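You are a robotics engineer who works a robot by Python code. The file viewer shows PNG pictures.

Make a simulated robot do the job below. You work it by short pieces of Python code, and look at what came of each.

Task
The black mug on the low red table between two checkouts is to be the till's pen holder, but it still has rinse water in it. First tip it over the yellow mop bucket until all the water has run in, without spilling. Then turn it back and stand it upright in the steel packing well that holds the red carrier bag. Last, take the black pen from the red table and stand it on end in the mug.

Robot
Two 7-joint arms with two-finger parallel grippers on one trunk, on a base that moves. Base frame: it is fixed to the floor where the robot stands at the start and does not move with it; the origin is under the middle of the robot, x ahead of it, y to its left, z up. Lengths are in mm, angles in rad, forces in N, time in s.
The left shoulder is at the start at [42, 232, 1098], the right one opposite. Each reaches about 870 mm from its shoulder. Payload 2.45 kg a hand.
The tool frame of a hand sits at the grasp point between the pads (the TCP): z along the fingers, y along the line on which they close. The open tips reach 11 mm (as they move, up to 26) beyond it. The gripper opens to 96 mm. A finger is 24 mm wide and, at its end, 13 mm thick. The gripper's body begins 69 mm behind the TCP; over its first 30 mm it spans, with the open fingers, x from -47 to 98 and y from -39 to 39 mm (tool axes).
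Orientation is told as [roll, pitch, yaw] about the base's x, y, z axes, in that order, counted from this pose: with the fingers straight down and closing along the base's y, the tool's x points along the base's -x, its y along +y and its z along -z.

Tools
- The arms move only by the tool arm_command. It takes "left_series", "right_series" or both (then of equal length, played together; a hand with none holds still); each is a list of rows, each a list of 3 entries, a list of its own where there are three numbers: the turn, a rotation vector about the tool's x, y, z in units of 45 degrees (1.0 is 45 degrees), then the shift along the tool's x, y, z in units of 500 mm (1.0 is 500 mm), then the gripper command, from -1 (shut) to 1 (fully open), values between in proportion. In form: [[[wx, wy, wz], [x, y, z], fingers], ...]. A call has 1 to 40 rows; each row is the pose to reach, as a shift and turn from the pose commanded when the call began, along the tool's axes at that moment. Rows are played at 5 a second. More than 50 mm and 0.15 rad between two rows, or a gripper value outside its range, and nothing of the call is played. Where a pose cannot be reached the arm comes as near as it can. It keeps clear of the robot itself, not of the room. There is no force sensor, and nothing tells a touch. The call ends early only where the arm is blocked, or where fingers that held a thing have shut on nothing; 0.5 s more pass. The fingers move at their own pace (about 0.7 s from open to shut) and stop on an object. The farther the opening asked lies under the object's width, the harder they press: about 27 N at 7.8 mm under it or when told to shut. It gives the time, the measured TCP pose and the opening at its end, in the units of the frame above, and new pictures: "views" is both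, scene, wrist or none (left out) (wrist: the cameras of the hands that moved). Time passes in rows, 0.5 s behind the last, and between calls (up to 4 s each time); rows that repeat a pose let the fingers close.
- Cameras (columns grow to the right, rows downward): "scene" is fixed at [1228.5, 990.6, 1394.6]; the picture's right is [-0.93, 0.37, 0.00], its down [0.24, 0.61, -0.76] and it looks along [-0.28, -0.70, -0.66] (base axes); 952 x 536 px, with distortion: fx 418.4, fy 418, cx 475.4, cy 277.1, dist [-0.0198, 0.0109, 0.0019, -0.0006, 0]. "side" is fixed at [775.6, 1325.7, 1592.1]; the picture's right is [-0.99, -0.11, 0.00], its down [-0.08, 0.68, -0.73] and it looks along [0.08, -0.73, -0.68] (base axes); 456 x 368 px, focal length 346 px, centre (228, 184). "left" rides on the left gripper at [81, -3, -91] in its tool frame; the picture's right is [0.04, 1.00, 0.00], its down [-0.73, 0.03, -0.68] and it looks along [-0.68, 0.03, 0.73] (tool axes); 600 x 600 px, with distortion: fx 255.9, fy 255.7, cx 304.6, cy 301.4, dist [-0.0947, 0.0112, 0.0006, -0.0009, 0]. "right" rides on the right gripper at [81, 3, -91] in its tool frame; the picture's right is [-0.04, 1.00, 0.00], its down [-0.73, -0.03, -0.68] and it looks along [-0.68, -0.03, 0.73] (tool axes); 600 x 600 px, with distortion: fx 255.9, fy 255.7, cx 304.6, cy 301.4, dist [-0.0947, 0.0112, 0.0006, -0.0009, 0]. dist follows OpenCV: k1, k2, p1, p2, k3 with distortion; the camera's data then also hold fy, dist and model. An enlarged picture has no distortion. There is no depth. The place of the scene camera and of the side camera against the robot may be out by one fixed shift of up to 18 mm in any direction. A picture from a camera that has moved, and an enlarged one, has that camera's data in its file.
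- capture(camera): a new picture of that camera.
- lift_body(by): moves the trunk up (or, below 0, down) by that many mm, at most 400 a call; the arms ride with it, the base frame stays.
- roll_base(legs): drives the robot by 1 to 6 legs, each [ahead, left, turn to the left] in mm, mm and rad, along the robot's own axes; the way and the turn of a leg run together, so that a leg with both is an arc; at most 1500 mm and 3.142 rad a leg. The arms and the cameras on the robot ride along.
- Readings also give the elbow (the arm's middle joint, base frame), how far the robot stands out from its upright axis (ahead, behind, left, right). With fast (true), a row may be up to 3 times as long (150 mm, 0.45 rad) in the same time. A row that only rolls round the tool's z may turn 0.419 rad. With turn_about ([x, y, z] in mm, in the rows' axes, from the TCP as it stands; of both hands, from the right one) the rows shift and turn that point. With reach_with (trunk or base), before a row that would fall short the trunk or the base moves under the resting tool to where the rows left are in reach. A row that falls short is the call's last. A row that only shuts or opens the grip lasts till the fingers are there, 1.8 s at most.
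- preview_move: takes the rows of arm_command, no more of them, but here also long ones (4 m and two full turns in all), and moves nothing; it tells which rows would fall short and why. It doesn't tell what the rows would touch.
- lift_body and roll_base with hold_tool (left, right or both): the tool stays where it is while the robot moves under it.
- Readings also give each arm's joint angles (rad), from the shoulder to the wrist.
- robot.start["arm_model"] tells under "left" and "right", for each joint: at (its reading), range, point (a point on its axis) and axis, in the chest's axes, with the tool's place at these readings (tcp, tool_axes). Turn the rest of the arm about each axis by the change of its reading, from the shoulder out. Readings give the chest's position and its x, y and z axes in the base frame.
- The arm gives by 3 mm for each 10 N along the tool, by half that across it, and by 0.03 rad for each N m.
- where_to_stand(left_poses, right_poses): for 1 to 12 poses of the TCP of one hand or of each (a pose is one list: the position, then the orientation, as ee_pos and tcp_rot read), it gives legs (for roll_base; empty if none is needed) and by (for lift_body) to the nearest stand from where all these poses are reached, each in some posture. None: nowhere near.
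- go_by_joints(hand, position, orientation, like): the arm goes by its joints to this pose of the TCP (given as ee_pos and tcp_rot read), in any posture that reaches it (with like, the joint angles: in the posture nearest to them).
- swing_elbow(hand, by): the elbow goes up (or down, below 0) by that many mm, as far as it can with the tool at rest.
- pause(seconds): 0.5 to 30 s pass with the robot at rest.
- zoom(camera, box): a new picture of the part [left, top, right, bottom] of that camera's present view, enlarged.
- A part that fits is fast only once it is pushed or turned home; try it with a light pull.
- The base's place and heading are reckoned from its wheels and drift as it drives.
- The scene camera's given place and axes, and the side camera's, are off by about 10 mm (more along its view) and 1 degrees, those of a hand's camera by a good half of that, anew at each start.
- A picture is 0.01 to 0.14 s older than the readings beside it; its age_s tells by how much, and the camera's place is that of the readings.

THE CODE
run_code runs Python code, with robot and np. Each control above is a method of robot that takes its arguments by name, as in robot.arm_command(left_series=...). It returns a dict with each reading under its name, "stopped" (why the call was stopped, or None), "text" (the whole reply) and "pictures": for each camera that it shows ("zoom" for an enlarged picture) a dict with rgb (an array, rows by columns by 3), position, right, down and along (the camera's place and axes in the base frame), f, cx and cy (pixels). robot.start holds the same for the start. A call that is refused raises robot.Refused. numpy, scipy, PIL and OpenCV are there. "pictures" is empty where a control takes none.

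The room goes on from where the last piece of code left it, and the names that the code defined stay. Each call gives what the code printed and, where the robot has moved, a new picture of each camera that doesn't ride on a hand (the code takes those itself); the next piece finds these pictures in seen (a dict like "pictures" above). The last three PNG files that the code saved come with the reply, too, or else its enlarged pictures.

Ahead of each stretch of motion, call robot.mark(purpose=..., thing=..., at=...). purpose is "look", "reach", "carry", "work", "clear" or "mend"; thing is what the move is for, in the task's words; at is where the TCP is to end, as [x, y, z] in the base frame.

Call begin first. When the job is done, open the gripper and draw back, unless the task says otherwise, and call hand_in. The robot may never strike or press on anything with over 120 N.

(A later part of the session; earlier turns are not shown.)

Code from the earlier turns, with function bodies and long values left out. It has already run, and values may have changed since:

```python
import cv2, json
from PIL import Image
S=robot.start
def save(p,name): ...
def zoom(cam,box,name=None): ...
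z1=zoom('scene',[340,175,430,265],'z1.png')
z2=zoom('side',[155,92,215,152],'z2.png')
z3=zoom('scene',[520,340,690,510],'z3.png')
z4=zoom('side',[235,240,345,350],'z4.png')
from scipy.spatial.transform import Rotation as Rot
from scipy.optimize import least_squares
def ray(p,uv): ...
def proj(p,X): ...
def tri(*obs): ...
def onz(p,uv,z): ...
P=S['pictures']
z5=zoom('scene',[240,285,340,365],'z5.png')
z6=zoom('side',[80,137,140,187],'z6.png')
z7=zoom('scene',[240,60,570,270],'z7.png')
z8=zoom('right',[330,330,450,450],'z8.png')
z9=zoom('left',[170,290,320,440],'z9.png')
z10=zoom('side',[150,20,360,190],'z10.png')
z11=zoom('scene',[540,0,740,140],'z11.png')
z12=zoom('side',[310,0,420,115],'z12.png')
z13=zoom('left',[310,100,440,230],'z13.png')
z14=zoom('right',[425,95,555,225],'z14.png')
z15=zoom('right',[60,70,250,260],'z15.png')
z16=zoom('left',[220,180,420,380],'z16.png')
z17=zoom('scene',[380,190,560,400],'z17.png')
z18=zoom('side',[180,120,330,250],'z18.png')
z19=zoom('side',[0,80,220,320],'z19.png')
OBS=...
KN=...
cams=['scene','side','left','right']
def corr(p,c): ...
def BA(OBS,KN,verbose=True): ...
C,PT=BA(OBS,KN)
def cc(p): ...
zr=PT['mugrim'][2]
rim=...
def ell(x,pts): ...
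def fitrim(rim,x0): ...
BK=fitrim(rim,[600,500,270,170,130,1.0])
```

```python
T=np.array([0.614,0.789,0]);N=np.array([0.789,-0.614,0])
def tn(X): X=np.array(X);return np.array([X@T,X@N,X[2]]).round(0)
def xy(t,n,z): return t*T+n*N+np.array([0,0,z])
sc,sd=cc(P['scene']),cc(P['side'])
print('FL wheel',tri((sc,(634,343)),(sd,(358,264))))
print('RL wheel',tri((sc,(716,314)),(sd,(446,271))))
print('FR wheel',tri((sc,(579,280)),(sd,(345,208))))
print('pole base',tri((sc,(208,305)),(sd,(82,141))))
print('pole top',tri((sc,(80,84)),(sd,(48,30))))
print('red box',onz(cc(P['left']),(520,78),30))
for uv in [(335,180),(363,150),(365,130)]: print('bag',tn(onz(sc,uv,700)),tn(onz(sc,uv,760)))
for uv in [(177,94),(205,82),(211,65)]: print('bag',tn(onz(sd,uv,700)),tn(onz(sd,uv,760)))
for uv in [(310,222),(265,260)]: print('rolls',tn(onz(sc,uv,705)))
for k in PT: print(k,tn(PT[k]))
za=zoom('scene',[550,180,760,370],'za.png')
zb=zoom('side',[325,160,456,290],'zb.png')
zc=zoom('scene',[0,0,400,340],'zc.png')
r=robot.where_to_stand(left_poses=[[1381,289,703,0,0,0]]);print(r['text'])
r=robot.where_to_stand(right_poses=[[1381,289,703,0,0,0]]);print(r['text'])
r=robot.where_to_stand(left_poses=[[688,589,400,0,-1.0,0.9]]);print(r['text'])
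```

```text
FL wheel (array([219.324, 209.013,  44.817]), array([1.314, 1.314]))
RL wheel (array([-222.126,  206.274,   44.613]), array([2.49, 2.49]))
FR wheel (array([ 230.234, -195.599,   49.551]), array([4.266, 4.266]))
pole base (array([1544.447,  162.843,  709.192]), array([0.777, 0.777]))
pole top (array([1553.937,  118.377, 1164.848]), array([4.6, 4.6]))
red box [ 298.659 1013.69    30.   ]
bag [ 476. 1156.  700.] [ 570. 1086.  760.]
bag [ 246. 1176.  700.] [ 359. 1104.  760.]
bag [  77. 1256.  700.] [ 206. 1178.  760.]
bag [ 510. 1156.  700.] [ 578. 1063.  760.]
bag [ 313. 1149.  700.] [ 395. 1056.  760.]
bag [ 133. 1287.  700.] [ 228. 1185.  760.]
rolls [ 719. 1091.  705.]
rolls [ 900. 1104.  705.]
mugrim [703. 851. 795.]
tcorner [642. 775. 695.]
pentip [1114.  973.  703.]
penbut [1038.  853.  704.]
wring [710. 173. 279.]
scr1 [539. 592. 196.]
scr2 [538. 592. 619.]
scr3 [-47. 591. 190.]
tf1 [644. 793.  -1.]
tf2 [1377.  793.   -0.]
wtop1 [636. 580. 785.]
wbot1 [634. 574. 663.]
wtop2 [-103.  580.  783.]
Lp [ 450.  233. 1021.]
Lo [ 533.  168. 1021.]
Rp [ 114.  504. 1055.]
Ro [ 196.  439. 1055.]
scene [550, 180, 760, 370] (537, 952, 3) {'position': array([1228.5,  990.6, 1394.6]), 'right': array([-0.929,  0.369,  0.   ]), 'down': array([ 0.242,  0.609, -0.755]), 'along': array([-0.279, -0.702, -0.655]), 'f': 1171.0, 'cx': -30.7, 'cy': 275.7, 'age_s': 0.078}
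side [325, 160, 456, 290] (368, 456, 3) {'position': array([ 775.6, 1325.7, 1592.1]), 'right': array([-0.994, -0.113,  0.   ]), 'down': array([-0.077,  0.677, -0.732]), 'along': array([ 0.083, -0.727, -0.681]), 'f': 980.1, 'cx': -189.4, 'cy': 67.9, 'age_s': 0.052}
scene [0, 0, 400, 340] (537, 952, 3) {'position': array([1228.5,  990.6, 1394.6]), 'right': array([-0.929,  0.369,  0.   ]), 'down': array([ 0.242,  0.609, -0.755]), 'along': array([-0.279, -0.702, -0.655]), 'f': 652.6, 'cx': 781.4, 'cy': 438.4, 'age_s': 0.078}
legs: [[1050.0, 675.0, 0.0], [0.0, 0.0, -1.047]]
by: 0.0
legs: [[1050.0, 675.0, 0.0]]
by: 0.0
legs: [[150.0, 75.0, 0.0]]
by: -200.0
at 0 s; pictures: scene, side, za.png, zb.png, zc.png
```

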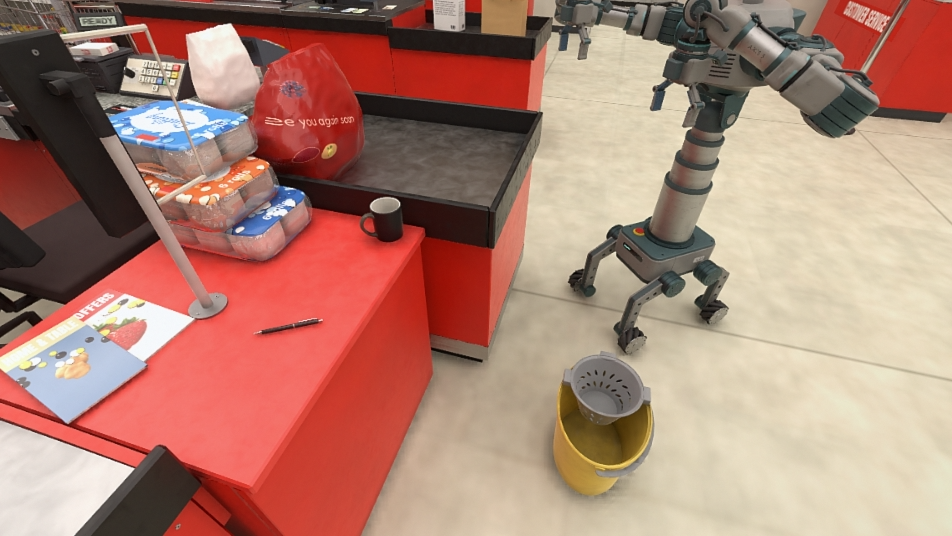

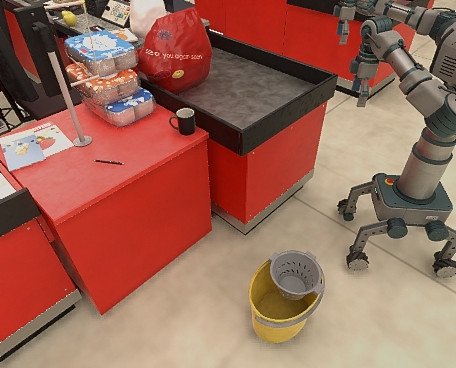

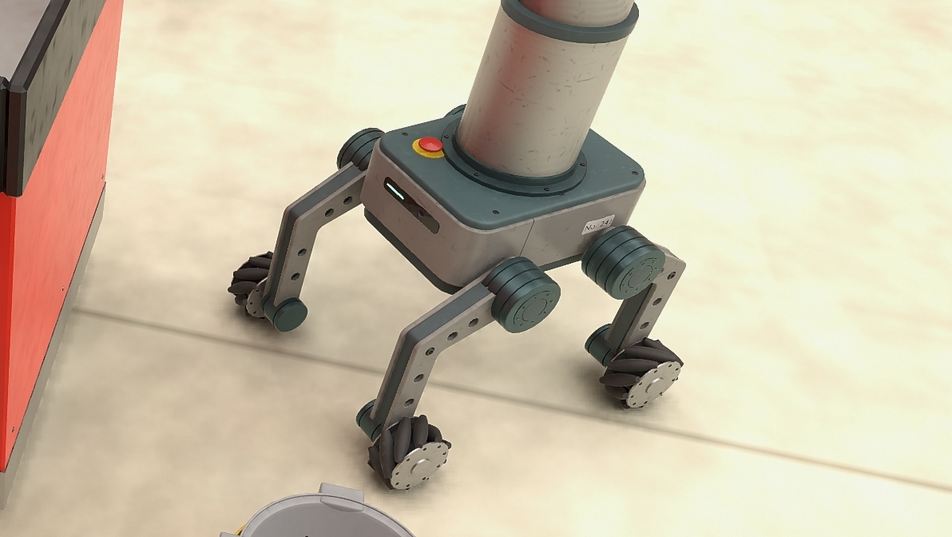

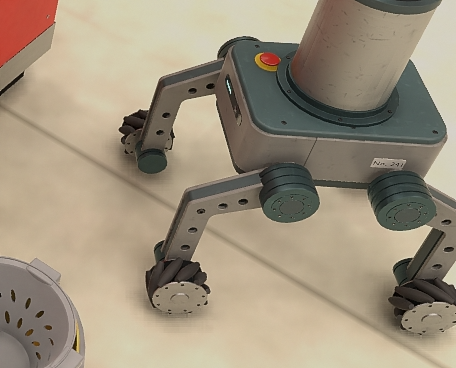

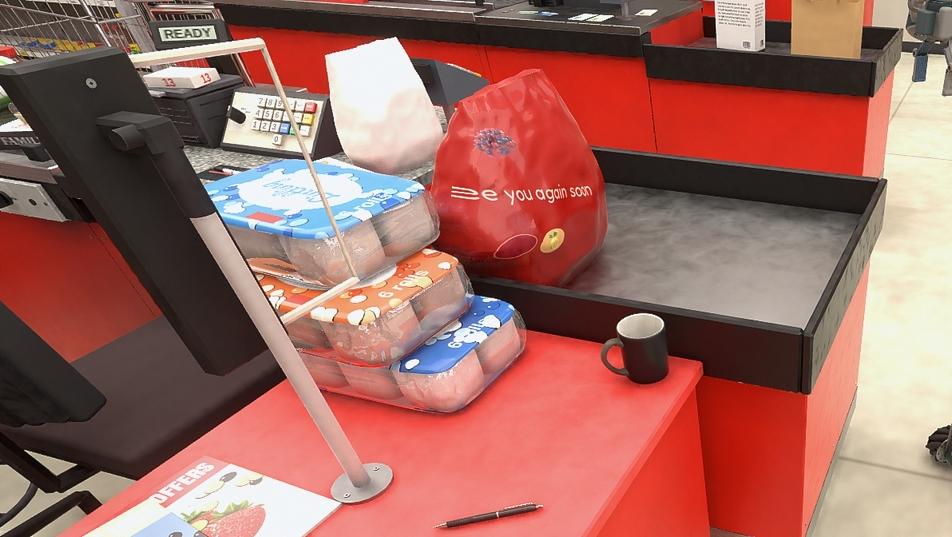

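```python
def zoom(cam,box,name=None):
    r=robot.zoom(camera=cam,box=box); p=r['pictures']['zoom'];p['cam']=cam
    if name: save(p,name)
    return p
def onplane(p,uv,n,d0):
    o,d=ray(p,uv);n=np.array(n,float);return o+d*(d0-o@n)/(d@n)
zg=zoom('scene',[635,30,745,135],'zg.png')
tcp=np.array([460.9,260.6,1031.3])
for uv in [(531,342),(676,405),(516,415),(638,482),(521,342),(688,408)]:
    print(uv,(onplane(cc(z11),uv,[1,0,0],460.9+13)-tcp).round(1))
# wall top edges
for uv in [(100,53),(500,118),(940,191),(100,27),(500,90),(940,163)]:
    print(uv,tn(onz(cc(z1),uv,781)),tn(onz(cc(z1),uv,785)))
for uv in [(300,106),(440,182),(300,90),(440,163)]:
    print(uv,tn(onz(cc(z2),uv,781)),tn(onz(cc(z2),uv,785)))
for uv in [(10,352),(380,143),(10,326),(375,117)]:
    print(uv,tn(onz(cc(z8),uv,781)),tn(onz(cc(z8),uv,785)))
for uv in [(135,388),(298,245)]:
    print(uv,tn(onz(cc(z9),uv,781)),tn(onz(cc(z9),uv,785)))
print('table edge',[tn(onz(cc(z1),uv,697)) for uv in [(60,197),(330,247),(600,296),(700,314)]])
print('mug foot',[np.linalg.norm((onz(cc(z1),(495,401),z)-PT['mugrim'])[:2]) for z in (694,697,700)])
zh=zoom('scene',[660,0,900,160],'zh.png')
```

```text
(531, 342) [ 13.  -58.5  36.5]
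(676, 405) [13.  62.7 38.5]
(516, 415) [ 13.  -53.9  -6. ]
(638, 482) [13.  55.  -7.9]
(521, 342) [ 13.  -66.8  34.1]
(688, 408) [13.  71.2 39.7]
(100, 53) [ 633. 1086.  781.] [ 639. 1081.  785.]
(500, 118) [632. 876. 781.] [638. 873. 785.]
(940, 191) [631. 662. 781.] [637. 660. 785.]
(100, 27) [ 611. 1100.  781.] [ 617. 1095.  785.]
(500, 90) [608. 887. 781.] [615. 884. 785.]
(940, 163) [609. 669. 781.] [615. 667. 785.]
(300, 106) [634. 855. 781.] [638. 850. 785.]
(440, 182) [636. 707. 781.] [641. 702. 785.]
(300, 90) [618. 872. 781.] [623. 867. 785.]
(440, 163) [619. 724. 781.] [623. 720. 785.]
(10, 352) [ 645. 1001.  781.] [639. 995. 785.]
(380, 143) [647. 690. 781.] [641. 687. 785.]
(10, 326) [621. 972. 781.] [615. 966. 785.]
(375, 117) [625. 676. 781.] [620. 673. 785.]
(135, 388) [640. 834. 781.] [637. 826. 785.]
(298, 245) [640. 609. 781.] [637. 604. 785.]
table edge [array([ 641., 1127.,  697.]), array([642., 975., 697.]), array([642., 831., 697.]), array([642., 779., 697.])]
mug foot [np.float64(26.593934061986218), np.float64(30.51495457806476), np.float64(34.47711079876926)]
at 0 s; pictures: zg.png, zh.png
```

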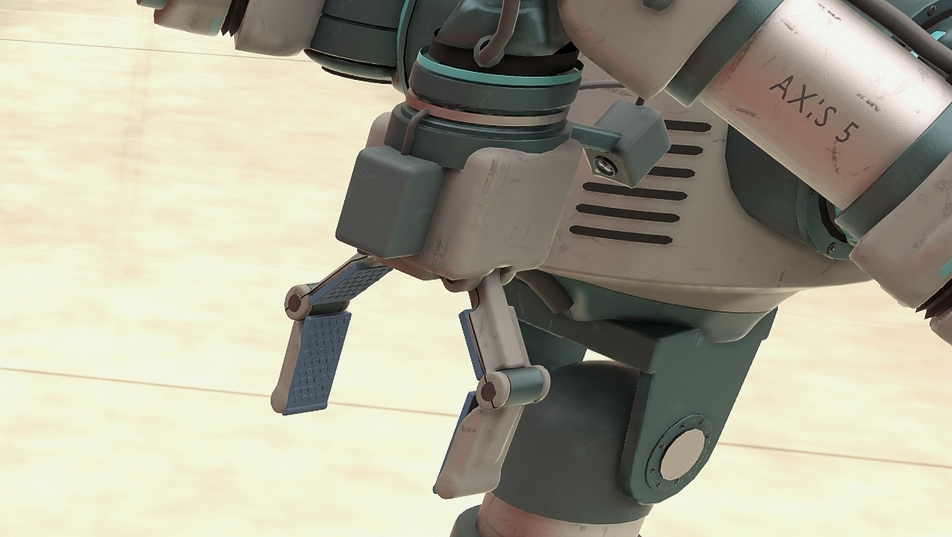

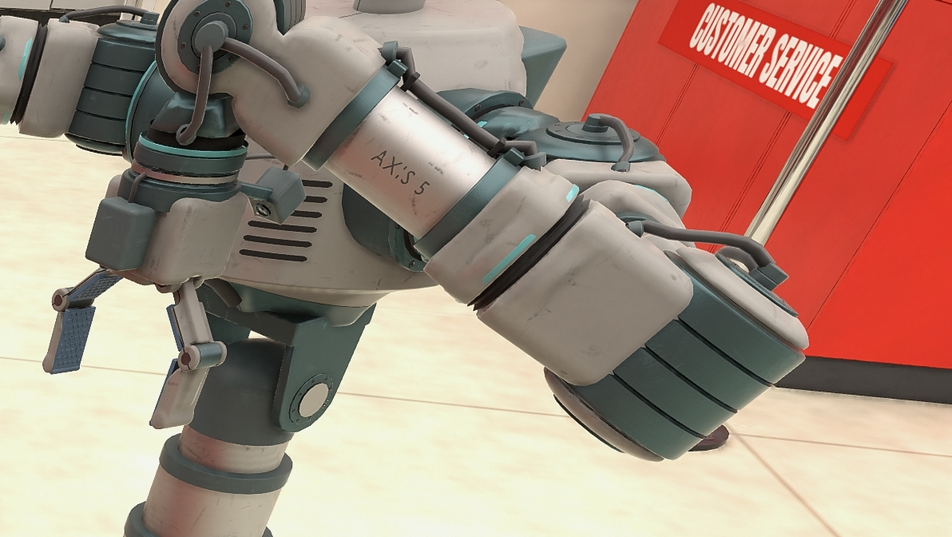

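```python
AM=S['arm_model']
R0=np.diag([-1.,1,-1])
def Rof(rpy): return Rot.from_euler('xyz',rpy).as_matrix()@R0
def rpyof(R): return Rot.from_matrix(R@R0).as_euler('xyz')
def rod(a,th):
    a=np.array(a,float);a/=np.linalg.norm(a);K=np.array([[0,-a[2],a[1]],[a[2],0,-a[0]],[-a[1],a[0],0]])
    return np.eye(3)+np.sin(th)*K+(1-np.cos(th))*K@K
def fk(h,q,ch):
    m=AM[h];R=ch[1].copy();t=ch[0].copy();pts=[];axs=[]
    for i in range(7):
        p=np.array(m['point'][i]);a=np.array(m['axis'][i])
        pts.append(R@p+t);axs.append(R@a)
        Ri=rod(a,q[i]-m['at'][i]);t=t+R@(p-Ri@p);R=R@Ri
    return R@np.array(m['tcp'])+t,R@np.array(m['tool_axes']).T,np.array(pts),np.array(axs)
def chest(r): return (np.array(r['chest position'],float),np.array(r['chest axes']).T)
for h in('left','right'):
    p,R,pts,ax=fk(h,S[h+'_joint angles'],chest(S));print(p,rpyof(R),pts[3],pts[5])
ST=dict(S)
def pose(h): return np.array(ST[h+'_ee_pos'],float),Rof(ST[h+'_tcp_rot'])
def row(p0,Ra,p,R,g): return [list(map(float,Rot.from_matrix(Ra.T@R).as_rotvec()/(np.pi/4))),list(map(float,Ra.T@(np.array(p)-p0)/500)),float(g)]
p0,Ra=pose('left')
for x in (600,700,750,800,850,900):
    r=robot.preview_move(left_series=[row(p0,Ra,[x,300,725],Rof([0,-0.0,0]),1)]);print(x,r['text'])
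```

```text
[ 456.856  258.681 1034.266] [-0.001 -0.003  0.002] [ 277.955  482.835 1101.867] [ 456.159  258.771 1240.835]
[ 461.419 -174.222 1069.074] [ 0.001 -0.002 -0.002] [ 325.796 -425.886 1134.957] [ 460.986 -174.389 1275.742]
600 every row is in reach
700 left hand would fall short: row 1 (row 1: the arm is stretched; short by 22.0 mm and 0.0 rad; the last pose is in reach with the trunk moved by -150.0 mm; with reach_with the robot looks for a place from which the rows are in reach)
750 left hand would fall short: row 1 (row 1: the arm is stretched; short by 81.0 mm and 0.0 rad; the last pose is in reach with the trunk moved by -200.0 mm; with reach_with the robot looks for a place from which the rows are in reach)
800 left hand would fall short: row 1 (row 1: the arm is stretched; short by 135.0 mm and 0.0 rad; no clear posture reaches the last pose from here; it does with the base 100.0 mm ahead and 0.0 to the left and the trunk moved by -150.0; with reach_with the robot looks for a place from which the rows are in reach)
850 left hand would fall short: row 1 (row 1: the arm is stretched; short by 189.0 mm and 0.0 rad; no clear posture reaches the last pose from here; it does with the base 200.0 mm ahead and 0.0 to the left and the trunk moved by -150.0; with reach_with the robot looks for a place from which the rows are in reach)
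900 left hand would fall short: row 1 (row 1: the arm is stretched; short by 240.0 mm and 0.0 rad; no clear posture reaches the last pose from here; it does with the base 200.0 mm ahead and 0.0 to the left and the trunk moved by -150.0; with reach_with the robot looks for a place from which the rows are in reach)
at 0 s; pictures: scene, side
```

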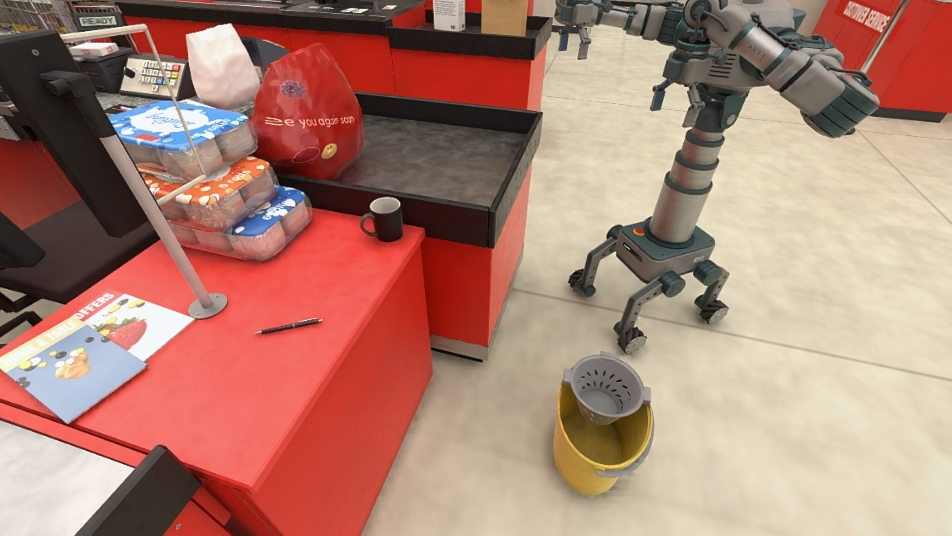

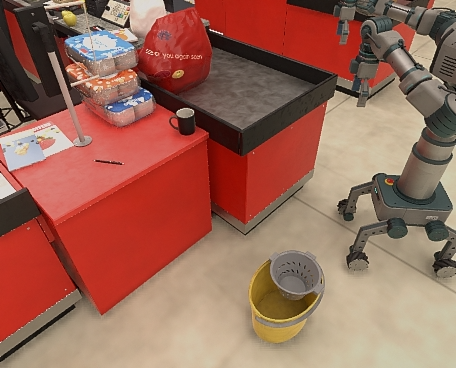

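```python
import re
def short(t): return re.sub(r'; with reach_with.*','',t)[-150:]
for x,y,z,pt in [(720,240,725,0),(740,240,725,0),(760,240,725,0),(780,240,725,0),(800,240,725,0),(780,240,650,0),(820,240,650,0),(600,700,725,0),(620,740,725,0),(500,760,725,0)]:
    r=robot.preview_move(left_series=[row(p0,Ra,[x,y,z],Rof([0,pt,0]),1)]);print(x,y,z,short(r['text']))
# base clearance
th=np.linspace(0,2*np.pi,90);c_,s_=np.cos(BK[5]),np.sin(BK[5])
bpts=BK[:2]+np.outer((BK[3]+8)*np.cos(th),[c_,s_])+np.outer((BK[4]+np.where(np.sin(th)>0,25,5))*np.sin(th),[-s_,c_])
cpts=np.array([xy(t,583,0)[:2] for t in np.linspace(-85,578,60)])
def clear(b,pts):
    c,s=np.cos(b[2]),np.sin(b[2]);d=pts-b[:2];u=np.abs(d@[c,s])-277;v=np.abs(d@[-s,c])-215
    return (np.hypot(np.maximum(u,0),np.maximum(v,0))+np.minimum(np.maximum(u,v),0)).min()
pen=np.array([1352,291.])
for hd in np.radians([-10,-20,-30,-38,-45,-55,-65,-75]):
    best=None
    for x in range(200,520,5):
        for y in range(-50,250,5):
            b=np.array([x,y,hd])
            if min(clear(b,bpts),clear(b,cpts))<40: continue
            sh=b[:2]+120*np.array([np.cos(hd),np.sin(hd)])+232*np.array([-np.sin(hd),np.cos(hd)])
            d=np.linalg.norm(pen-sh)
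            if best is None or d<best[0]: best=(d,x,y)
    print(np.degrees(hd),best)
```

```text
720 240 725 t hand would fall short: row 1 (row 1: the arm is stretched; short by 42.0 mm and 0.0 rad; the last pose is in reach with the trunk moved by -200.0 mm
740 240 725 t hand would fall short: row 1 (row 1: the arm is stretched; short by 65.0 mm and 0.0 rad; the last pose is in reach with the trunk moved by -150.0 mm
760 240 725 t hand would fall short: row 1 (row 1: the arm is stretched; short by 88.0 mm and 0.0 rad; the last pose is in reach with the trunk moved by -200.0 mm
780 240 725  hand would fall short: row 1 (row 1: the arm is stretched; short by 111.0 mm and 0.0 rad; the last pose is in reach with the trunk moved by -250.0 mm
800 240 725  and 0.0 rad; no clear posture reaches the last pose from here; it does with the base 100.0 mm ahead and 0.0 to the left and the trunk moved by -150.0
780 240 650  hand would fall short: row 1 (row 1: the arm is stretched; short by 137.0 mm and 0.0 rad; the last pose is in reach with the trunk moved by -250.0 mm
820 240 650  and 0.0 rad; no clear posture reaches the last pose from here; it does with the base 200.0 mm ahead and 0.0 to the left and the trunk moved by -150.0
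600 700 725  and 0.0 rad; no clear posture reaches the last pose from here; it does with the base 71.0 mm ahead and 71.0 to the left and the trunk moved by -150.0
620 740 725 stretched; short by 152.0 mm and 0.0 rad; no clear posture reaches the last pose from here; it does with the base 141.0 mm ahead and 141.0 to the left
500 760 725 t hand would fall short: row 1 (row 1: the arm is stretched; short by 70.0 mm and 0.0 rad; the last pose is in reach with the trunk moved by -200.0 mm
-10.0 (np.float64(863.8077365022682), 330, 105)
-20.0 (np.float64(799.9104627960893), 360, 120)
-29.999999999999996 (np.float64(742.9057518956199), 390, 115)
-38.0 (np.float64(709.9634861883815), 410, 95)
-45.0 (np.float64(730.9435121704437), 380, 105)
-55.0 (np.float64(758.359165193728), 350, 105)
-65.0 (np.float64(798.2508132357873), 320, 95)
-75.0 (np.float64(859.3854489788808), 285, 65)
at 0 s; pictures: scene, side
```

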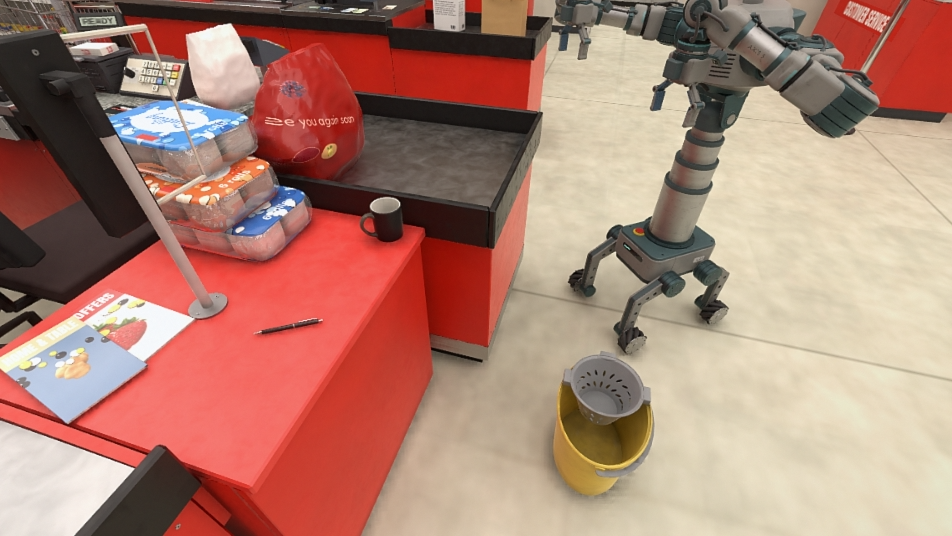

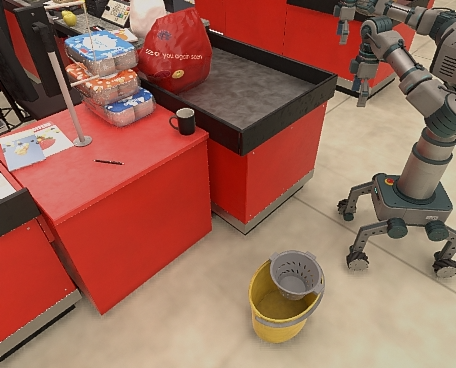

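```python
print({k:v for k,v in r.items() if k!='pictures'})
from scipy.spatial.transform import Slerp, RotationSpline
from scipy.interpolate import PchipInterpolator, CubicSpline
Z=np.array([0,0,1.])
def Rtool(hd,pitch,up=True):
    hd,pitch=np.radians([hd,pitch]);h=np.array([np.cos(hd),np.sin(hd),0])
    z=h*np.cos(pitch)-Z*np.sin(pitch);x=(h*np.sin(pitch)+Z*np.cos(pitch))*(1 if up else -1)
    return np.stack([x,np.cross(z,x),z],1)
def chestat(b,drop):
    pt=0.112+0.39*drop/250;Rz=rod(Z,b[2])
    return (np.array([b[0],b[1],0])+Rz@np.array([247*np.sin(pt),0,1098.5-drop]),Rz@rod([0,1,0],pt))
def ik(h,q,ch,p,R,it=40):
    q=np.array(q,float);rg=np.array(AM[h]['range'])
    for _ in range(it):
        pp,RR,pts,ax=fk(h,q,ch)
        e=np.r_[(p-pp)/300,Rot.from_matrix(R@RR.T).as_rotvec()]
        if np.linalg.norm(e)<1e-3: break
        J=np.vstack([np.cross(ax,pp-pts).T/300,ax.T]);W=np.ones(7)
        for k in range(3):
            Jw=J*W;dq=Jw.T@np.linalg.solve(Jw@Jw.T+1e-3*np.eye(6),e)
            bad=((q<=rg[:,0]+1e-6)&(dq<0))|((q>=rg[:,1]-1e-6)&(dq>0))
            if not bad.any(): break
            W[bad]=0
        dq*=min(1,0.3/max(1e-9,np.abs(dq).max()));q=np.clip(q+dq,rg[:,0],rg[:,1])
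    return q,np.linalg.norm(e),pts
def path(keys,vmax=40,wmax=0.12,ease=True,minrows=2):
    ps=np.array([k[0] for k in keys],float);Rs=Rot.from_matrix([k[1] for k in keys])
    d=[max(np.linalg.norm(ps[i+1]-ps[i])/vmax,(Rs[i].inv()*Rs[i+1]).magnitude()/wmax,1e-3) for i in range(len(ps)-1)]
    u=np.r_[0,np.cumsum(d)];fp=PchipInterpolator(u,ps)
    qs=Rs.as_quat()
    for i in range(1,len(qs)):
        if qs[i]@qs[i-1]<0: qs[i]*=-1
    fq=PchipInterpolator(u,qs)
    uu=np.linspace(0,u[-1],400);pp=fp(uu);rr=Rot.from_quat(fq(uu))
    ds=np.maximum(np.linalg.norm(np.diff(pp,axis=0),axis=1)/vmax,(rr[:-1].inv()*rr[1:]).magnitude()/wmax)+1e-9
    s=np.r_[0,np.cumsum(ds)];n=max(minrows,int(np.ceil(s[-1])))
    while True:
        w=np.minimum(1,np.minimum(np.arange(1,n+1),np.arange(n,0,-1))/3.) if ease else np.ones(n)
        if w.sum()>=s[-1]: break
        n+=1
    ui=np.interp(np.cumsum(w)/w.sum()*s[-1],s,uu)
    return [(fp(x),Rot.from_quat(fq(x)).as_matrix()) for x in ui]
def sim(h,q,ch,poses,every=6,lab=''):
    for i,(p,R) in enumerate(poses):
        q,e,pts=ik(h,q,ch,p,R)
        if i%every==every-1 or i==len(poses)-1 or e>0.01: print(lab,i,q.round(2),round(e,3),'el',tn(pts[3]),'wr',tn(pts[5]),'tcp',tn(p))
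    return q
HN=-37.9
B=np.array([*xy(322,260,0)[:2],np.radians(HN)]);print(B)
ch0=chestat(B,0);ch1=chestat(B,240)
q=np.array(S['left_joint angles']);ps,Rs_,_,_=fk('left',q,ch0)
MUG=np.array([1103.6,32.4,0]);Rg=Rtool(-45,32);pg=MUG+Z*755
print('turn',Rot.from_matrix(Rs_.T@Rg).as_rotvec())
for sgn in (1,-1):
    Rm=Rtool(-42,62)@rod(Z,sgn*np.pi/2)
    pre=pg-Rg[:,2]*110
    qq=sim('left',q,ch0,path([(ps,Rs_),((ps+pre)/2+Z*10,Rm),(pre,Rg),(pg,Rg)]),lab=f'reach{sgn}')
```

```text
{'stopped': None, 'text': 'left hand would fall short: row 1 (row 1: the arm is stretched; short by 70.0 mm and 0.0 rad; the last pose is in reach with the trunk moved by -200.0 mm; with reach_with the robot looks for a place from which the rows are in reach)', 'left hand would fall short': 'row 1 (row 1: the arm is stretched; short by 70.0 mm and 0.0 rad; the last pose is in reach with the trunk moved by -200.0 mm; with reach_with the robot looks for a place from which the rows are in reach)'}
[402.848  94.418  -0.661]
turn [ 1.465  0.092 -2.653]
reach1 5 [ 1.54  1.06 -1.06  2.04  1.54 -1.79  1.49] 0.0 el [ 840.  494. 1086.] wr [ 612.  681. 1205.] tcp [ 603.  724. 1003.]
reach1 11 [ 1.38  1.23 -1.06  2.17  1.32 -1.52  2.13] 0.0 el [ 868.  440. 1071.] wr [ 642.  651. 1147.] tcp [633. 733. 958.]
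reach1 17 [ 1.16  1.41 -1.09  2.23  1.08 -1.12  2.79] 0.0 el [ 888.  379. 1070.] wr [ 682.  621. 1074.] tcp [666. 739. 905.]
reach1 23 [ 0.02  0.88  0.18  2.25  0.81 -1.2   3.  ] 0.0 el [821. 314. 880.] wr [ 716.  587. 1007.] tcp [688. 740. 871.]
reach1 29 [ 0.14  0.42  0.21  1.88  0.63 -0.97  2.94] 0.0 el [699. 341. 788.] wr [730. 643. 884.] tcp [709. 817. 774.]
reach1 31 [ 0.23  0.4   0.15  1.74  0.61 -0.91  2.9 ] 0.0 el [690. 370. 789.] wr [725. 677. 864.] tcp [703. 851. 755.]
reach-1 5 [ 1.56  1.01 -1.08  2.03  1.51 -1.88  0.42] 0.0 el [ 829.  508. 1089.] wr [ 593.  683. 1211.] tcp [ 600.  723. 1008.]
reach-1 11 [ 1.44  1.19 -1.1   2.17  1.33 -1.59 -0.31] 0.0 el [ 863.  453. 1076.] wr [ 628.  652. 1158.] tcp [627. 731. 968.]
reach-1 17 [ 1.31  1.36 -1.19  2.23  1.1  -1.26 -1.  ] 0.0 el [ 883.  400. 1072.] wr [ 663.  630. 1090.] tcp [660. 739. 915.]
reach-1 23 [ 1.2   1.48 -1.31  2.31  0.71 -0.97 -1.48] 0.0 el [ 892.  360. 1077.] wr [ 680.  593. 1030.] tcp [680. 739. 885.]
reach-1 29 [ 1.02  1.51 -1.46  2.13  0.04 -0.52 -1.68] 0.0 el [ 894.  346. 1069.] wr [734. 582. 928.] tcp [713. 756. 819.]
reach-1 33 [ 1.04  1.19 -1.47  1.74  0.05 -0.44 -1.72] 0.001 el [ 862.  429. 1009.] wr [725. 677. 864.] tcp [703. 851. 755.]
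at 0 s; pictures: none, as the robot has not moved
```

```python
qg=qq.copy()
def hv(a): a=np.radians(a);return np.array([np.cos(a),np.sin(a),0])
RIMUP=39.6
def pourpose(lip,hd,tilt,off=-60,pitch=32,fw=0):
    # hd: tool heading when upright; pour direction hd+off
    d=hv(hd+off);Rt=rod(np.cross(Z,d),np.radians(tilt))
    return lip-Rt@(d*40+Z*RIMUP+hv(hd)*fw),Rt@Rtool(hd,pitch)
for hdp in (30,52,75):
    print('HD',hdp)
    d=hv(hdp-60);tgt=xy(887,181,0)
    pu,Ru=pourpose(tgt-d*20+Z*450,hdp,0)
    q1=sim('left',qg,ch0,path([(pg,Rg),(pg+Z*40,Rg),(xy(830,640,800),Rtool(-25,32)),(xy(900,400,760),Rtool(hdp-30,32)),(pu+Z*240,Ru)]),8,'carry')
    for dr in np.linspace(0,240,8): q1,e,pts=ik('left',q1,chestat(B,dr),pu+Z*(240-dr),Ru)
    print(q1,e)
    pp=[pourpose(tgt-d*20+Z*np.interp(a,[0,80,130],[450,350,345]),hdp,a) for a in range(0,131,5)]
    q2=sim('left',q1,ch1,pp,7,'pour')
    q3=sim('left',q2,ch1,pp[::-1],100,'back')
    Rw=Rtool(-60,32);pw=xy(470,850,753)
    q4=sim('left',q3,ch1,path([(pu,Ru),(xy(900,400,700),Rtool(hdp-40,32)),(xy(780,650,890),Rtool(-30,32)),(xy(540,820,880),Rw),(pw,Rw)]),8,'place')
Rp=Rtool(-5.4,68);pp_=np.array([1340,292,727.])
q5=sim('left',q4,ch1,path([(pw,Rw),(pw-Rw[:,2]*50+Z*90,Rw),(pp_+Z*80-hv(-5)*30,Rp),(pp_,Rp)]),6,'pen')
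for hd in (-70,-100,-128):
    Ri=Rtool(hd,22,up=False)
    q6=sim('left',q5,ch1,path([(pp_,Rp),(pp_+Z*80-hv(-5)*40,Rp),(xy(470,850,940),Ri),(xy(470,850,830),Ri)]),8,f'ins{hd}')
    Ri=Rtool(hd,-22,up=True)
    q6=sim('left',q5,ch1,path([(pp_,Rp),(pp_+Z*80-hv(-5)*40,Rp),(xy(470,850,940),Ri)]),100,f'insUp{hd}')
```

```text
0.   -1.84  0.68] 0.0 el [858. 325. 938.] wr [682. 129. 760.] tcp [857. 129. 650.]
[ 0.445  1.059 -2.382  1.87  -0.05  -1.852  0.828] 3.855449021099313e-06
pour 6 [ 0.67  1.19 -2.52  1.99 -0.02 -1.46  0.37] 0.0 el [866. 391. 707.] wr [707. 174. 537.] tcp [849. 116. 398.]
pour 13 [ 0.95  1.32 -2.57  1.97  0.41 -1.04 -0.46] 0.0 el [882. 412. 752.] wr [750. 247. 514.] tcp [850. 118. 388.]
pour 20 [ 1.12  1.27 -2.57  1.78  1.14 -1.05 -1.44] 0.0 el [876. 439. 743.] wr [790. 318. 462.] tcp [861. 136. 394.]
pour 26 [ 1.09  1.08 -2.55  1.5   1.59 -1.28 -2.09] 0.0 el [849. 469. 694.] wr [813. 357. 398.] tcp [874. 160. 401.]
back 26 [ 0.41  1.08 -2.33  1.87 -0.07 -1.85  0.8 ] 0.0 el [845. 355. 672.] wr [682. 129. 520.] tcp [857. 129. 410.]
place 7 [ 0.61  2.08 -2.31  2.46 -0.95 -1.59  0.08] 0.0 el [864. 349. 996.] wr [748. 235. 723.] tcp [904. 313. 614.]
place 9 [ 0.42  2.3  -2.11  2.51 -1.1  -1.46  0.14] 0.038 el [ 826.  386. 1064.] wr [770. 260. 776.] tcp [903. 369. 670.]
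place 10 [ 0.27  2.39 -2.01  2.51 -1.18 -1.46  0.25] 0.065 el [ 807.  425. 1083.] wr [785. 273. 805.] tcp [900. 398. 698.]
place 11 [ 0.11  2.49 -1.94  2.51 -1.24 -1.49  0.37] 0.082 el [ 783.  471. 1096.] wr [796. 290. 835.] tcp [895. 426. 726.]
place 12 [-0.18  2.57 -1.87  2.51 -1.27 -1.68  0.53] 0.09 el [ 765.  549. 1073.] wr [804. 310. 866.] tcp [889. 454. 753.]
place 13 [-0.52  2.57 -1.84  2.51 -1.24 -2.01  0.65] 0.096 el [ 765.  613. 1006.] wr [805. 322. 886.] tcp [881. 483. 780.]
place 14 [-0.42  2.57 -1.86  2.51 -1.33 -2.01  0.54] 0.173 el [ 765.  596. 1029.] wr [804. 316. 883.] tcp [871. 512. 806.]
place 15 [-0.34  2.57 -1.85  2.51 -1.4  -2.01  0.44] 0.275 el [ 765.  582. 1044.] wr [805. 315. 875.] tcp [859. 541. 831.]
place 16 [-0.28  2.57 -1.82  2.51 -1.45 -2.01  0.34] 0.378 el [ 765.  570. 1055.] wr [807. 319. 865.] tcp [845. 570. 853.]
place 17 [-0.23  2.57 -1.77  2.51 -1.5  -2.01  0.26] 0.476 el [ 765.  562. 1062.] wr [809. 327. 852.] tcp [826. 600. 872.]
place 18 [-0.2   2.57 -1.69  2.51 -1.53 -2.01  0.18] 0.56 el [ 766.  557. 1066.] wr [812. 340. 837.] tcp [803. 629. 886.]
place 19 [-0.19  2.57 -1.59  2.51 -1.55 -2.01  0.11] 0.622 el [ 766.  558. 1065.] wr [813. 358. 821.] tcp [773. 655. 890.]
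place 23 [ 0.97  2.46 -0.31  2.49 -1.5   0.23  0.77] 0.0 el [ 776.  291. 1096.] wr [682. 578. 997.] tcp [644. 749. 887.]
place 31 [-0.27  2.33  0.66  2.39 -2.65  0.75  1.79] 0.0 el [ 790.  577. 1019.] wr [536. 687. 863.] tcp [470. 850. 753.]
HD 75
carry 7 [ 0.9   1.78 -1.61  2.22 -0.41 -0.65 -1.1 ] 0.0 el [ 895.  272. 1127.] wr [790. 479. 909.] tcp [825. 650. 800.]
carry 15 [ 0.9   1.8  -1.9   2.42 -0.14 -1.5  -0.67] 0.0 el [ 894.  260. 1126.] wr [733. 396. 887.] tcp [892. 471. 778.]
carry 23 [ 0.7   1.46 -2.33  2.26  0.22 -1.72  0.38] 0.0 el [ 892.  319. 1035.] wr [694. 262. 793.] tcp [862. 212. 683.]
carry 26 [ 0.54  1.27 -2.36  2.14  0.31 -1.66  0.66] 0.001 el [875. 334. 978.] wr [677. 213. 760.] tcp [839. 145. 650.]
[ 0.59   1.212 -2.276  2.046  0.175 -1.637  0.835] 3.0499075041546563e-06
pour 6 [ 0.75  1.38 -2.34  2.09  0.23 -1.2   0.3 ] 0.0 el [886. 391. 764.] wr [719. 244. 537.] tcp [827. 136. 398.]
pour 13 [ 0.93  1.49 -2.33  1.95  0.84 -0.85 -0.71] 0.0 el [894. 392. 797.] wr [786. 295. 514.] tcp [829. 137. 388.]
pour 20 [ 1.01  1.39 -2.31  1.65  1.6  -1.01 -1.78] 0.0 el [887. 413. 770.] wr [851. 345. 462.] tcp [845. 150. 394.]
pour 26 [ 0.94  1.18 -2.29  1.29  1.92 -1.35 -2.42] 0.0 el [863. 438. 708.] wr [887. 372. 398.] tcp [867. 166. 401.]
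back 26 [ 0.62  1.2  -2.31  2.05  0.18 -1.63  0.85] 0.0 el [866. 389. 707.] wr [677. 213. 520.] tcp [839. 145. 410.]
place 6 [ 0.72  1.99 -2.18  2.51 -0.35 -1.6   0.16] 0.057 el [878. 344. 960.] wr [729. 289. 684.] tcp [894. 293. 587.]
place 7 [ 0.59  2.07 -2.06  2.51 -0.44 -1.52  0.16] 0.119 el [867. 359. 992.] wr [748. 292. 704.] tcp [898. 320. 616.]
place 8 [ 0.43  2.18 -1.94  2.51 -0.53 -1.43  0.23] 0.171 el [ 852.  388. 1025.] wr [768. 296. 732.] tcp [900. 347. 644.]
place 9 [ 0.23  2.3  -1.83  2.51 -0.65 -1.35  0.36] 0.208 el [ 828.  432. 1056.] wr [787. 304. 767.] tcp [901. 374. 673.]
place 10 [ 0.03  2.44 -1.76  2.51 -0.79 -1.33  0.55] 0.23 el [ 797.  490. 1075.] wr [802. 316. 808.] tcp [899. 401. 702.]
place 11 [-0.28  2.57 -1.73  2.51 -0.92 -1.46  0.81] 0.233 el [ 765.  573. 1053.] wr [810. 332. 849.] tcp [896. 429. 730.]
place 12 [-0.94  2.57 -1.73  2.51 -0.87 -2.01  1.21] 0.221 el [766. 657. 897.] wr [810. 342. 884.] tcp [890. 456. 757.]
place 13 [-0.72  2.57 -1.83  2.51 -1.04 -2.01  0.99] 0.218 el [765. 639. 958.] wr [806. 330. 895.] tcp [884. 483. 782.]
place 14 [-0.55  2.57 -1.86  2.51 -1.16 -2.01  0.81] 0.246 el [765. 619. 999.] wr [804. 321. 893.] tcp [875. 508. 805.]
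place 15 [-0.43  2.57 -1.87  2.51 -1.26 -2.01  0.65] 0.3 el [ 765.  599. 1025.] wr [804. 316. 886.] tcp [866. 532. 826.]
place 16 [-0.34  2.57 -1.85  2.51 -1.34 -2.01  0.51] 0.365 el [ 765.  583. 1043.] wr [805. 316. 875.] tcp [854. 556. 845.]
place 17 [-0.27  2.57 -1.81  2.51 -1.41 -2.01  0.38] 0.435 el [ 765.  570. 1055.] wr [807. 320. 863.] tcp [840. 581. 862.]
place 18 [-0.23  2.57 -1.76  2.51 -1.48 -2.01  0.28] 0.505 el [ 765.  561. 1062.] wr [809. 328. 850.] tcp [823. 606. 877.]
place 19 [-0.2   2.57 -1.68  2.51 -1.53 -2.01  0.18] 0.571 el [ 766.  557. 1066.] wr [812. 342. 836.] tcp [800. 632. 887.]
place 20 [-0.19  2.57 -1.58  2.51 -1.56 -2.01  0.1 ] 0.626 el [ 766.  558. 1064.] wr [813. 360. 820.] tcp [770. 657. 890.]
place 23 [ 1.09  2.51 -0.45  2.51 -1.34  0.24  0.58] 0.0 el [ 767.  257. 1088.] wr [701. 555. 998.] tcp [674. 728. 888.]
place 31 [-0.21  2.32  0.65  2.39 -2.6   0.72  1.76] 0.0 el [ 792.  566. 1027.] wr [540. 686. 875.] tcp [474. 849. 766.]
place 32 [-0.27  2.33  0.66  2.39 -2.65  0.75  1.79] 0.0 el [ 790.  577. 1019.] wr [536. 687. 863.] tcp [470. 850. 753.]
pen 5 [ 0.52  2.26  0.25  2.45 -1.85  0.52  1.21] 0.0 el [ 814.  410. 1077.] wr [606. 632. 986.] tcp [552. 793. 868.]
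pen 11 [ 0.83  2.17 -0.25  2.06 -1.26  0.81  0.55] 0.0 el [ 841.  353. 1039.] wr [ 781.  665. 1015.] tcp [786. 793. 854.]
pen 17 [ 0.15  2.12  0.04  1.15 -1.05  1.12  0.24] 0.0 el [ 846.  476. 1013.] wr [ 973.  767. 1009.] tcp [1014.  836.  819.]
pen 21 [-0.35  2.13  0.25  0.84 -0.89  1.    0.08] 0.0 el [841. 547. 958.] wr [1012.  813.  919.] tcp [1053.  878.  727.]
ins-70 7 [ 0.42  2.2  -0.    1.44 -0.87  1.29  0.79] 0.0 el [ 831.  432. 1052.] wr [ 888.  745. 1073.] tcp [881. 805. 875.]
ins-70 15 [ 0.54  2.26  0.03  1.8  -0.42  0.94  1.69] 0.0 el [ 818.  407. 1072.] wr [ 778.  722. 1071.] tcp [683. 817. 914.]
ins-70 23 [ 0.41  2.55  0.29  2.24  0.06 -0.09  2.42] 0.0 el [ 739.  440. 1139.] wr [ 580.  688. 1019.] tcp [477. 848. 939.]
ins-70 27 [ 0.1   2.44  0.34  2.38 -0.08 -0.44  2.36] 0.0 el [ 766.  516. 1092.] wr [572. 687. 907.] tcp [470. 850. 830.]
insUp-70 21 [ 1.07  0.69 -0.32  2.39 -2.86  0.62  0.71] 0.0 el [764. 563. 642.] wr [572. 687. 863.] tcp [470. 850. 940.]
ins-100 7 [ 0.31  2.23  0.06  1.36 -0.82  1.37  0.7 ] 0.0 el [ 824.  454. 1055.] wr [ 891.  764. 1076.] tcp [879. 809. 875.]
ins-100 15 [ 0.3   2.28  0.2   1.61 -0.21  1.2   1.48] 0.0 el [ 810.  461. 1072.] wr [ 781.  777. 1073.] tcp [652. 823. 918.]
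ins-100 23 [0.   2.21 0.49 2.06 0.23 0.35 1.69] 0.0 el [ 820.  513. 1033.] wr [639. 760. 946.] tcp [470. 850. 869.]
ins-100 25 [-0.11  2.17  0.53  2.09  0.22  0.29  1.61] 0.001 el [ 829.  525. 1008.] wr [639. 760. 907.] tcp [470. 850. 830.]
insUp-100 23 [ 1.34  1.06 -0.67  2.1  -0.1   0.21 -1.55] 0.0 el [844. 544. 750.] wr [639. 760. 862.] tcp [470. 850. 940.]
ins-128 7 [ 0.23  2.26  0.1   1.29 -0.79  1.45  0.61] 0.0 el [ 816.  474. 1059.] wr [ 887.  783. 1079.] tcp [874. 812. 875.]
ins-128 15 [ 0.04  2.39  0.34  1.41 -0.01  1.48  1.31] 0.0 el [ 780.  525. 1074.] wr [ 760.  843. 1067.] tcp [612. 830. 923.]
ins-128 23 [-0.25  2.37  0.49  1.72  0.37  0.97  1.3 ] 0.001 el [ 782.  580. 1026.] wr [661. 850. 907.] tcp [470. 850. 830.]
insUp-128 26 [ 1.68  1.   -1.03  1.74  0.13  0.87 -1.57] 0.001 el [828. 588. 791.] wr [661. 850. 862.] tcp [470. 850. 940.]
at 0 s; pictures: none, as the robot has not moved
```

```python
def upd(r,show=True):
    ST.update({k:v for k,v in r.items() if k not in('pictures','text')})
    if show:
        print('stopped:',r['stopped'],{k:r.get(k) for k in('t','left_ee_pos','left_tcp_rot','left_finger_gap','left_joint angles','robot x, y, heading','chest position')},'tn',tn(ST['left_ee_pos']),'elbow',tn(ST['left_elbow']))
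        for k in r:
            if k not in S and k!='pictures': print('  ',k,r[k])
    return r
def leg_to(b):
    x,y,h=ST['robot x, y, heading'];th=b[2]-h
    d=rod(Z,-h-th/2)[:2,:2]@(np.array(b[:2])-[x,y])/np.sinc(th/2/np.pi)
    return [float(d[0]),float(d[1]),float(th)]
robot.mark(purpose='reach',thing='black mug',at=[1104,32,755])
l=leg_to([280,65,B[2]]);print(l)
r=upd(robot.roll_base(legs=[l]))
if r['stopped'] is None and np.linalg.norm(np.array(r['robot x, y, heading'][:2])-[280,65])<30:
    l=leg_to(B);print(l);r=upd(robot.roll_base(legs=[l]))
print(r['text'])
```

```text
[247.09162789893608, 156.18201171841807, -0.6544797865058508]
stopped: None {'t': 2.7, 'left_ee_pos': [806.8, -0.8, 1031.8], 'left_tcp_rot': [-0.002, 0.002, -0.645], 'left_finger_gap': 96.1, 'left_joint angles': [1.635, 0.899, -1.08, 1.881, 1.691, -2.011, 1.004], 'robot x, y, heading': [277.9, 67.3, -0.646], 'chest position': [303.9, 51.4, 1099.1]} tn [ 495.  637. 1032.] elbow [ 713.  451. 1104.]
[82.6943427064982, 97.51595126706208, -0.015479786505850801]
stopped: None {'t': 4.6, 'left_ee_pos': [930.2, 18.5, 1030.2], 'left_tcp_rot': [-0.002, 0.002, -0.66], 'left_finger_gap': 96.1, 'left_joint angles': [1.635, 0.899, -1.08, 1.881, 1.691, -2.011, 1.004], 'robot x, y, heading': [407.1, 97.5, -0.663], 'chest position': [429.1, 80.4, 1097.3]} tn [ 586.  723. 1030.] elbow [ 808.  538. 1104.]
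t: 4.6
left_ee_pos: [930.2, 18.5, 1030.2]
left_tcp_rot: [-0.002, 0.002, -0.66]
left_finger_gap: 96.1
left_joint angles: [1.635, 0.899, -1.08, 1.881, 1.691, -2.011, 1.004]
left_elbow: [921.4, 307.4, 1103.5]
right_ee_pos: [669.1, -325.5, 1067.5]
right_tcp_rot: [-0.004, 0.002, -0.659]
right_finger_gap: 95.9
right_joint angles: [1.768, 0.67, -1.154, 1.799, -1.384, 2.012, -1.958]
right_elbow: [407.6, -440.2, 1136.5]
trunk travel left (down, up): [-266.0, 300.0]
robot x, y, heading: [407.1, 97.5, -0.663]
stands out: [515.0, 301.0, 565.0, 499.0]
chest position: [429.1, 80.4, 1097.3]
chest axes: [[0.7846, -0.6099, -0.1115], [0.6136, 0.7896, -0.0017], [0.0891, -0.0671, 0.9938]]
at 5 s; pictures: scene, side
```

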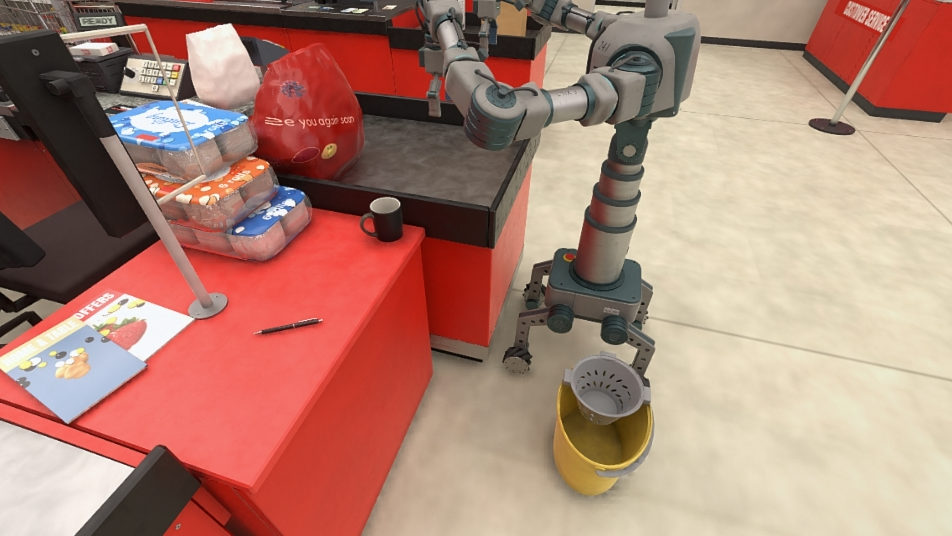

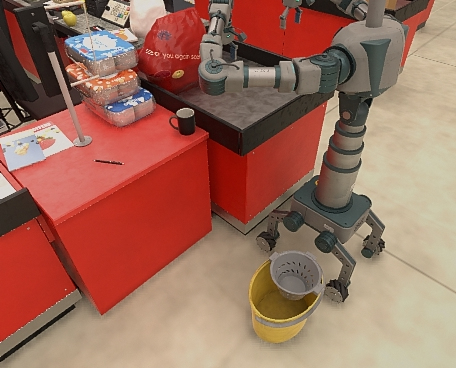

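```python
def cap(cam,name=None):
    r=robot.capture(camera=cam);p=r['pictures'][cam];p['cam']=cam
    if name: save(p,name)
    return p
def zat(cam,X,half,name=None,base=None):
    b=base or cap(cam);u,v=proj(cc(b),X)[0];H,W=b['rgb'].shape[:2]
    u=np.clip(u,half,W-half);v=np.clip(v,half,H-half)
    return zoom(cam,[int(u-half),int(v-half),int(u+half),int(v+half)],name)
def draw(p,pts,name,col=(0,255,0),raw=False):
    im=p['rgb'].copy()
    for u,v in proj(p if raw else cc(p),pts):
        if abs(u)<3000 and abs(v)<3000: cv2.circle(im,(int(round(u)),int(round(v))),1,col,-1)
    Image.fromarray(im).save(name)
def circ(c,r,n=36): a=np.linspace(0,2*np.pi,n,endpoint=False);return np.array(c)+r*np.stack([np.cos(a),np.sin(a),0*a],1)
L1=cap('left');draw(L1,np.vstack([circ(PT['mugrim'],40)]+[PT[k] for k in('tcorner','wtop1','pentip','penbut','wring','tf1','tf2')]),'l.png')
y1=zat('left',PT['mugrim']-Z*30,70,base=L1);draw(y1,np.vstack([circ(PT['mugrim'],40),PT['tcorner']]),'y1.png')
p,R=pose('left');tips=np.array([p+R@[x,y,11] for x in(-12,12) for y in(-48,56)])
y2=zat('scene',p,45);draw(y2,tips,'y2.png')
```

```text
at 5 s; pictures: l.png, y1.png, y2.png
```

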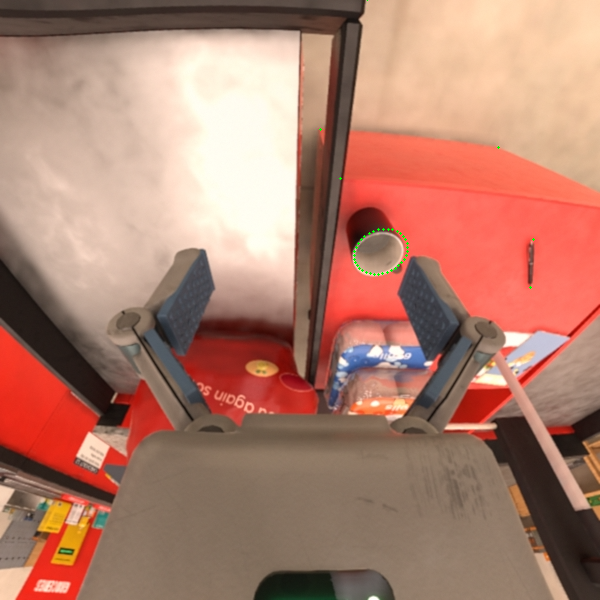

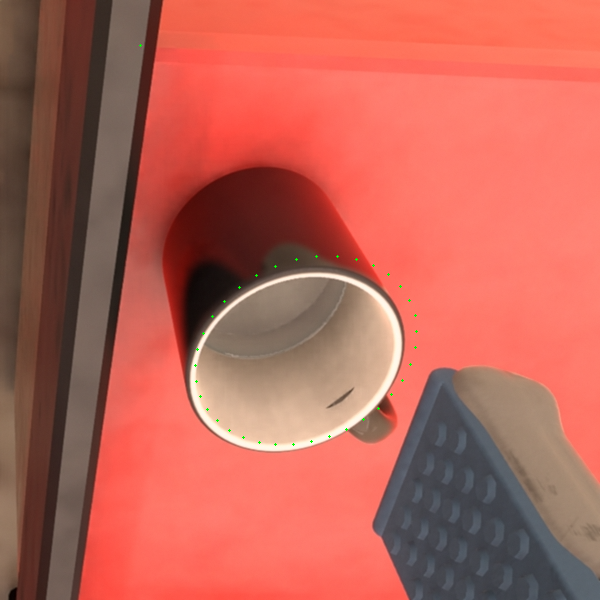

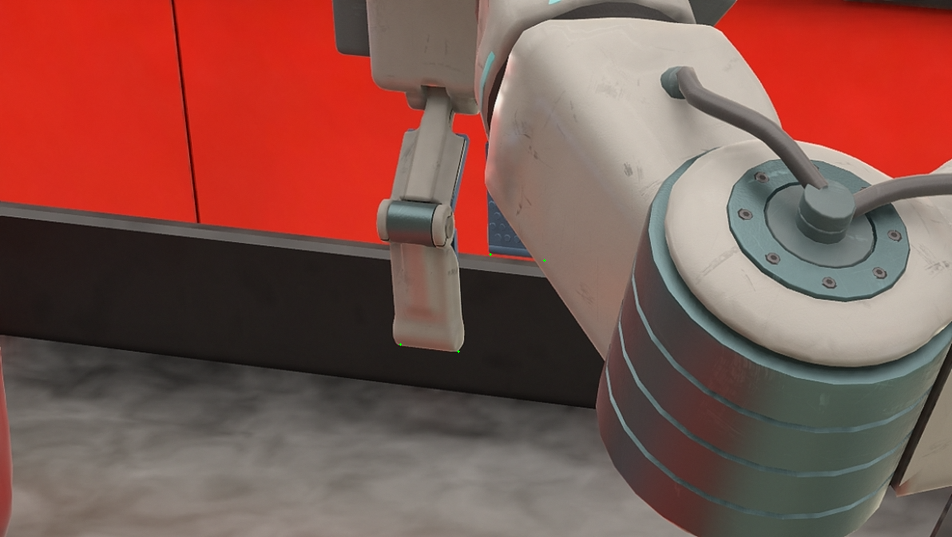

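```python
y3=zoom('left',[160,235,260,335],'y3.png');y4=zoom('left',[360,235,460,335],'y4.png');y5=zoom('left',[480,215,580,315],'y5.png')
```

```text
at 5 s; pictures: y3.png, y4.png, y5.png
```

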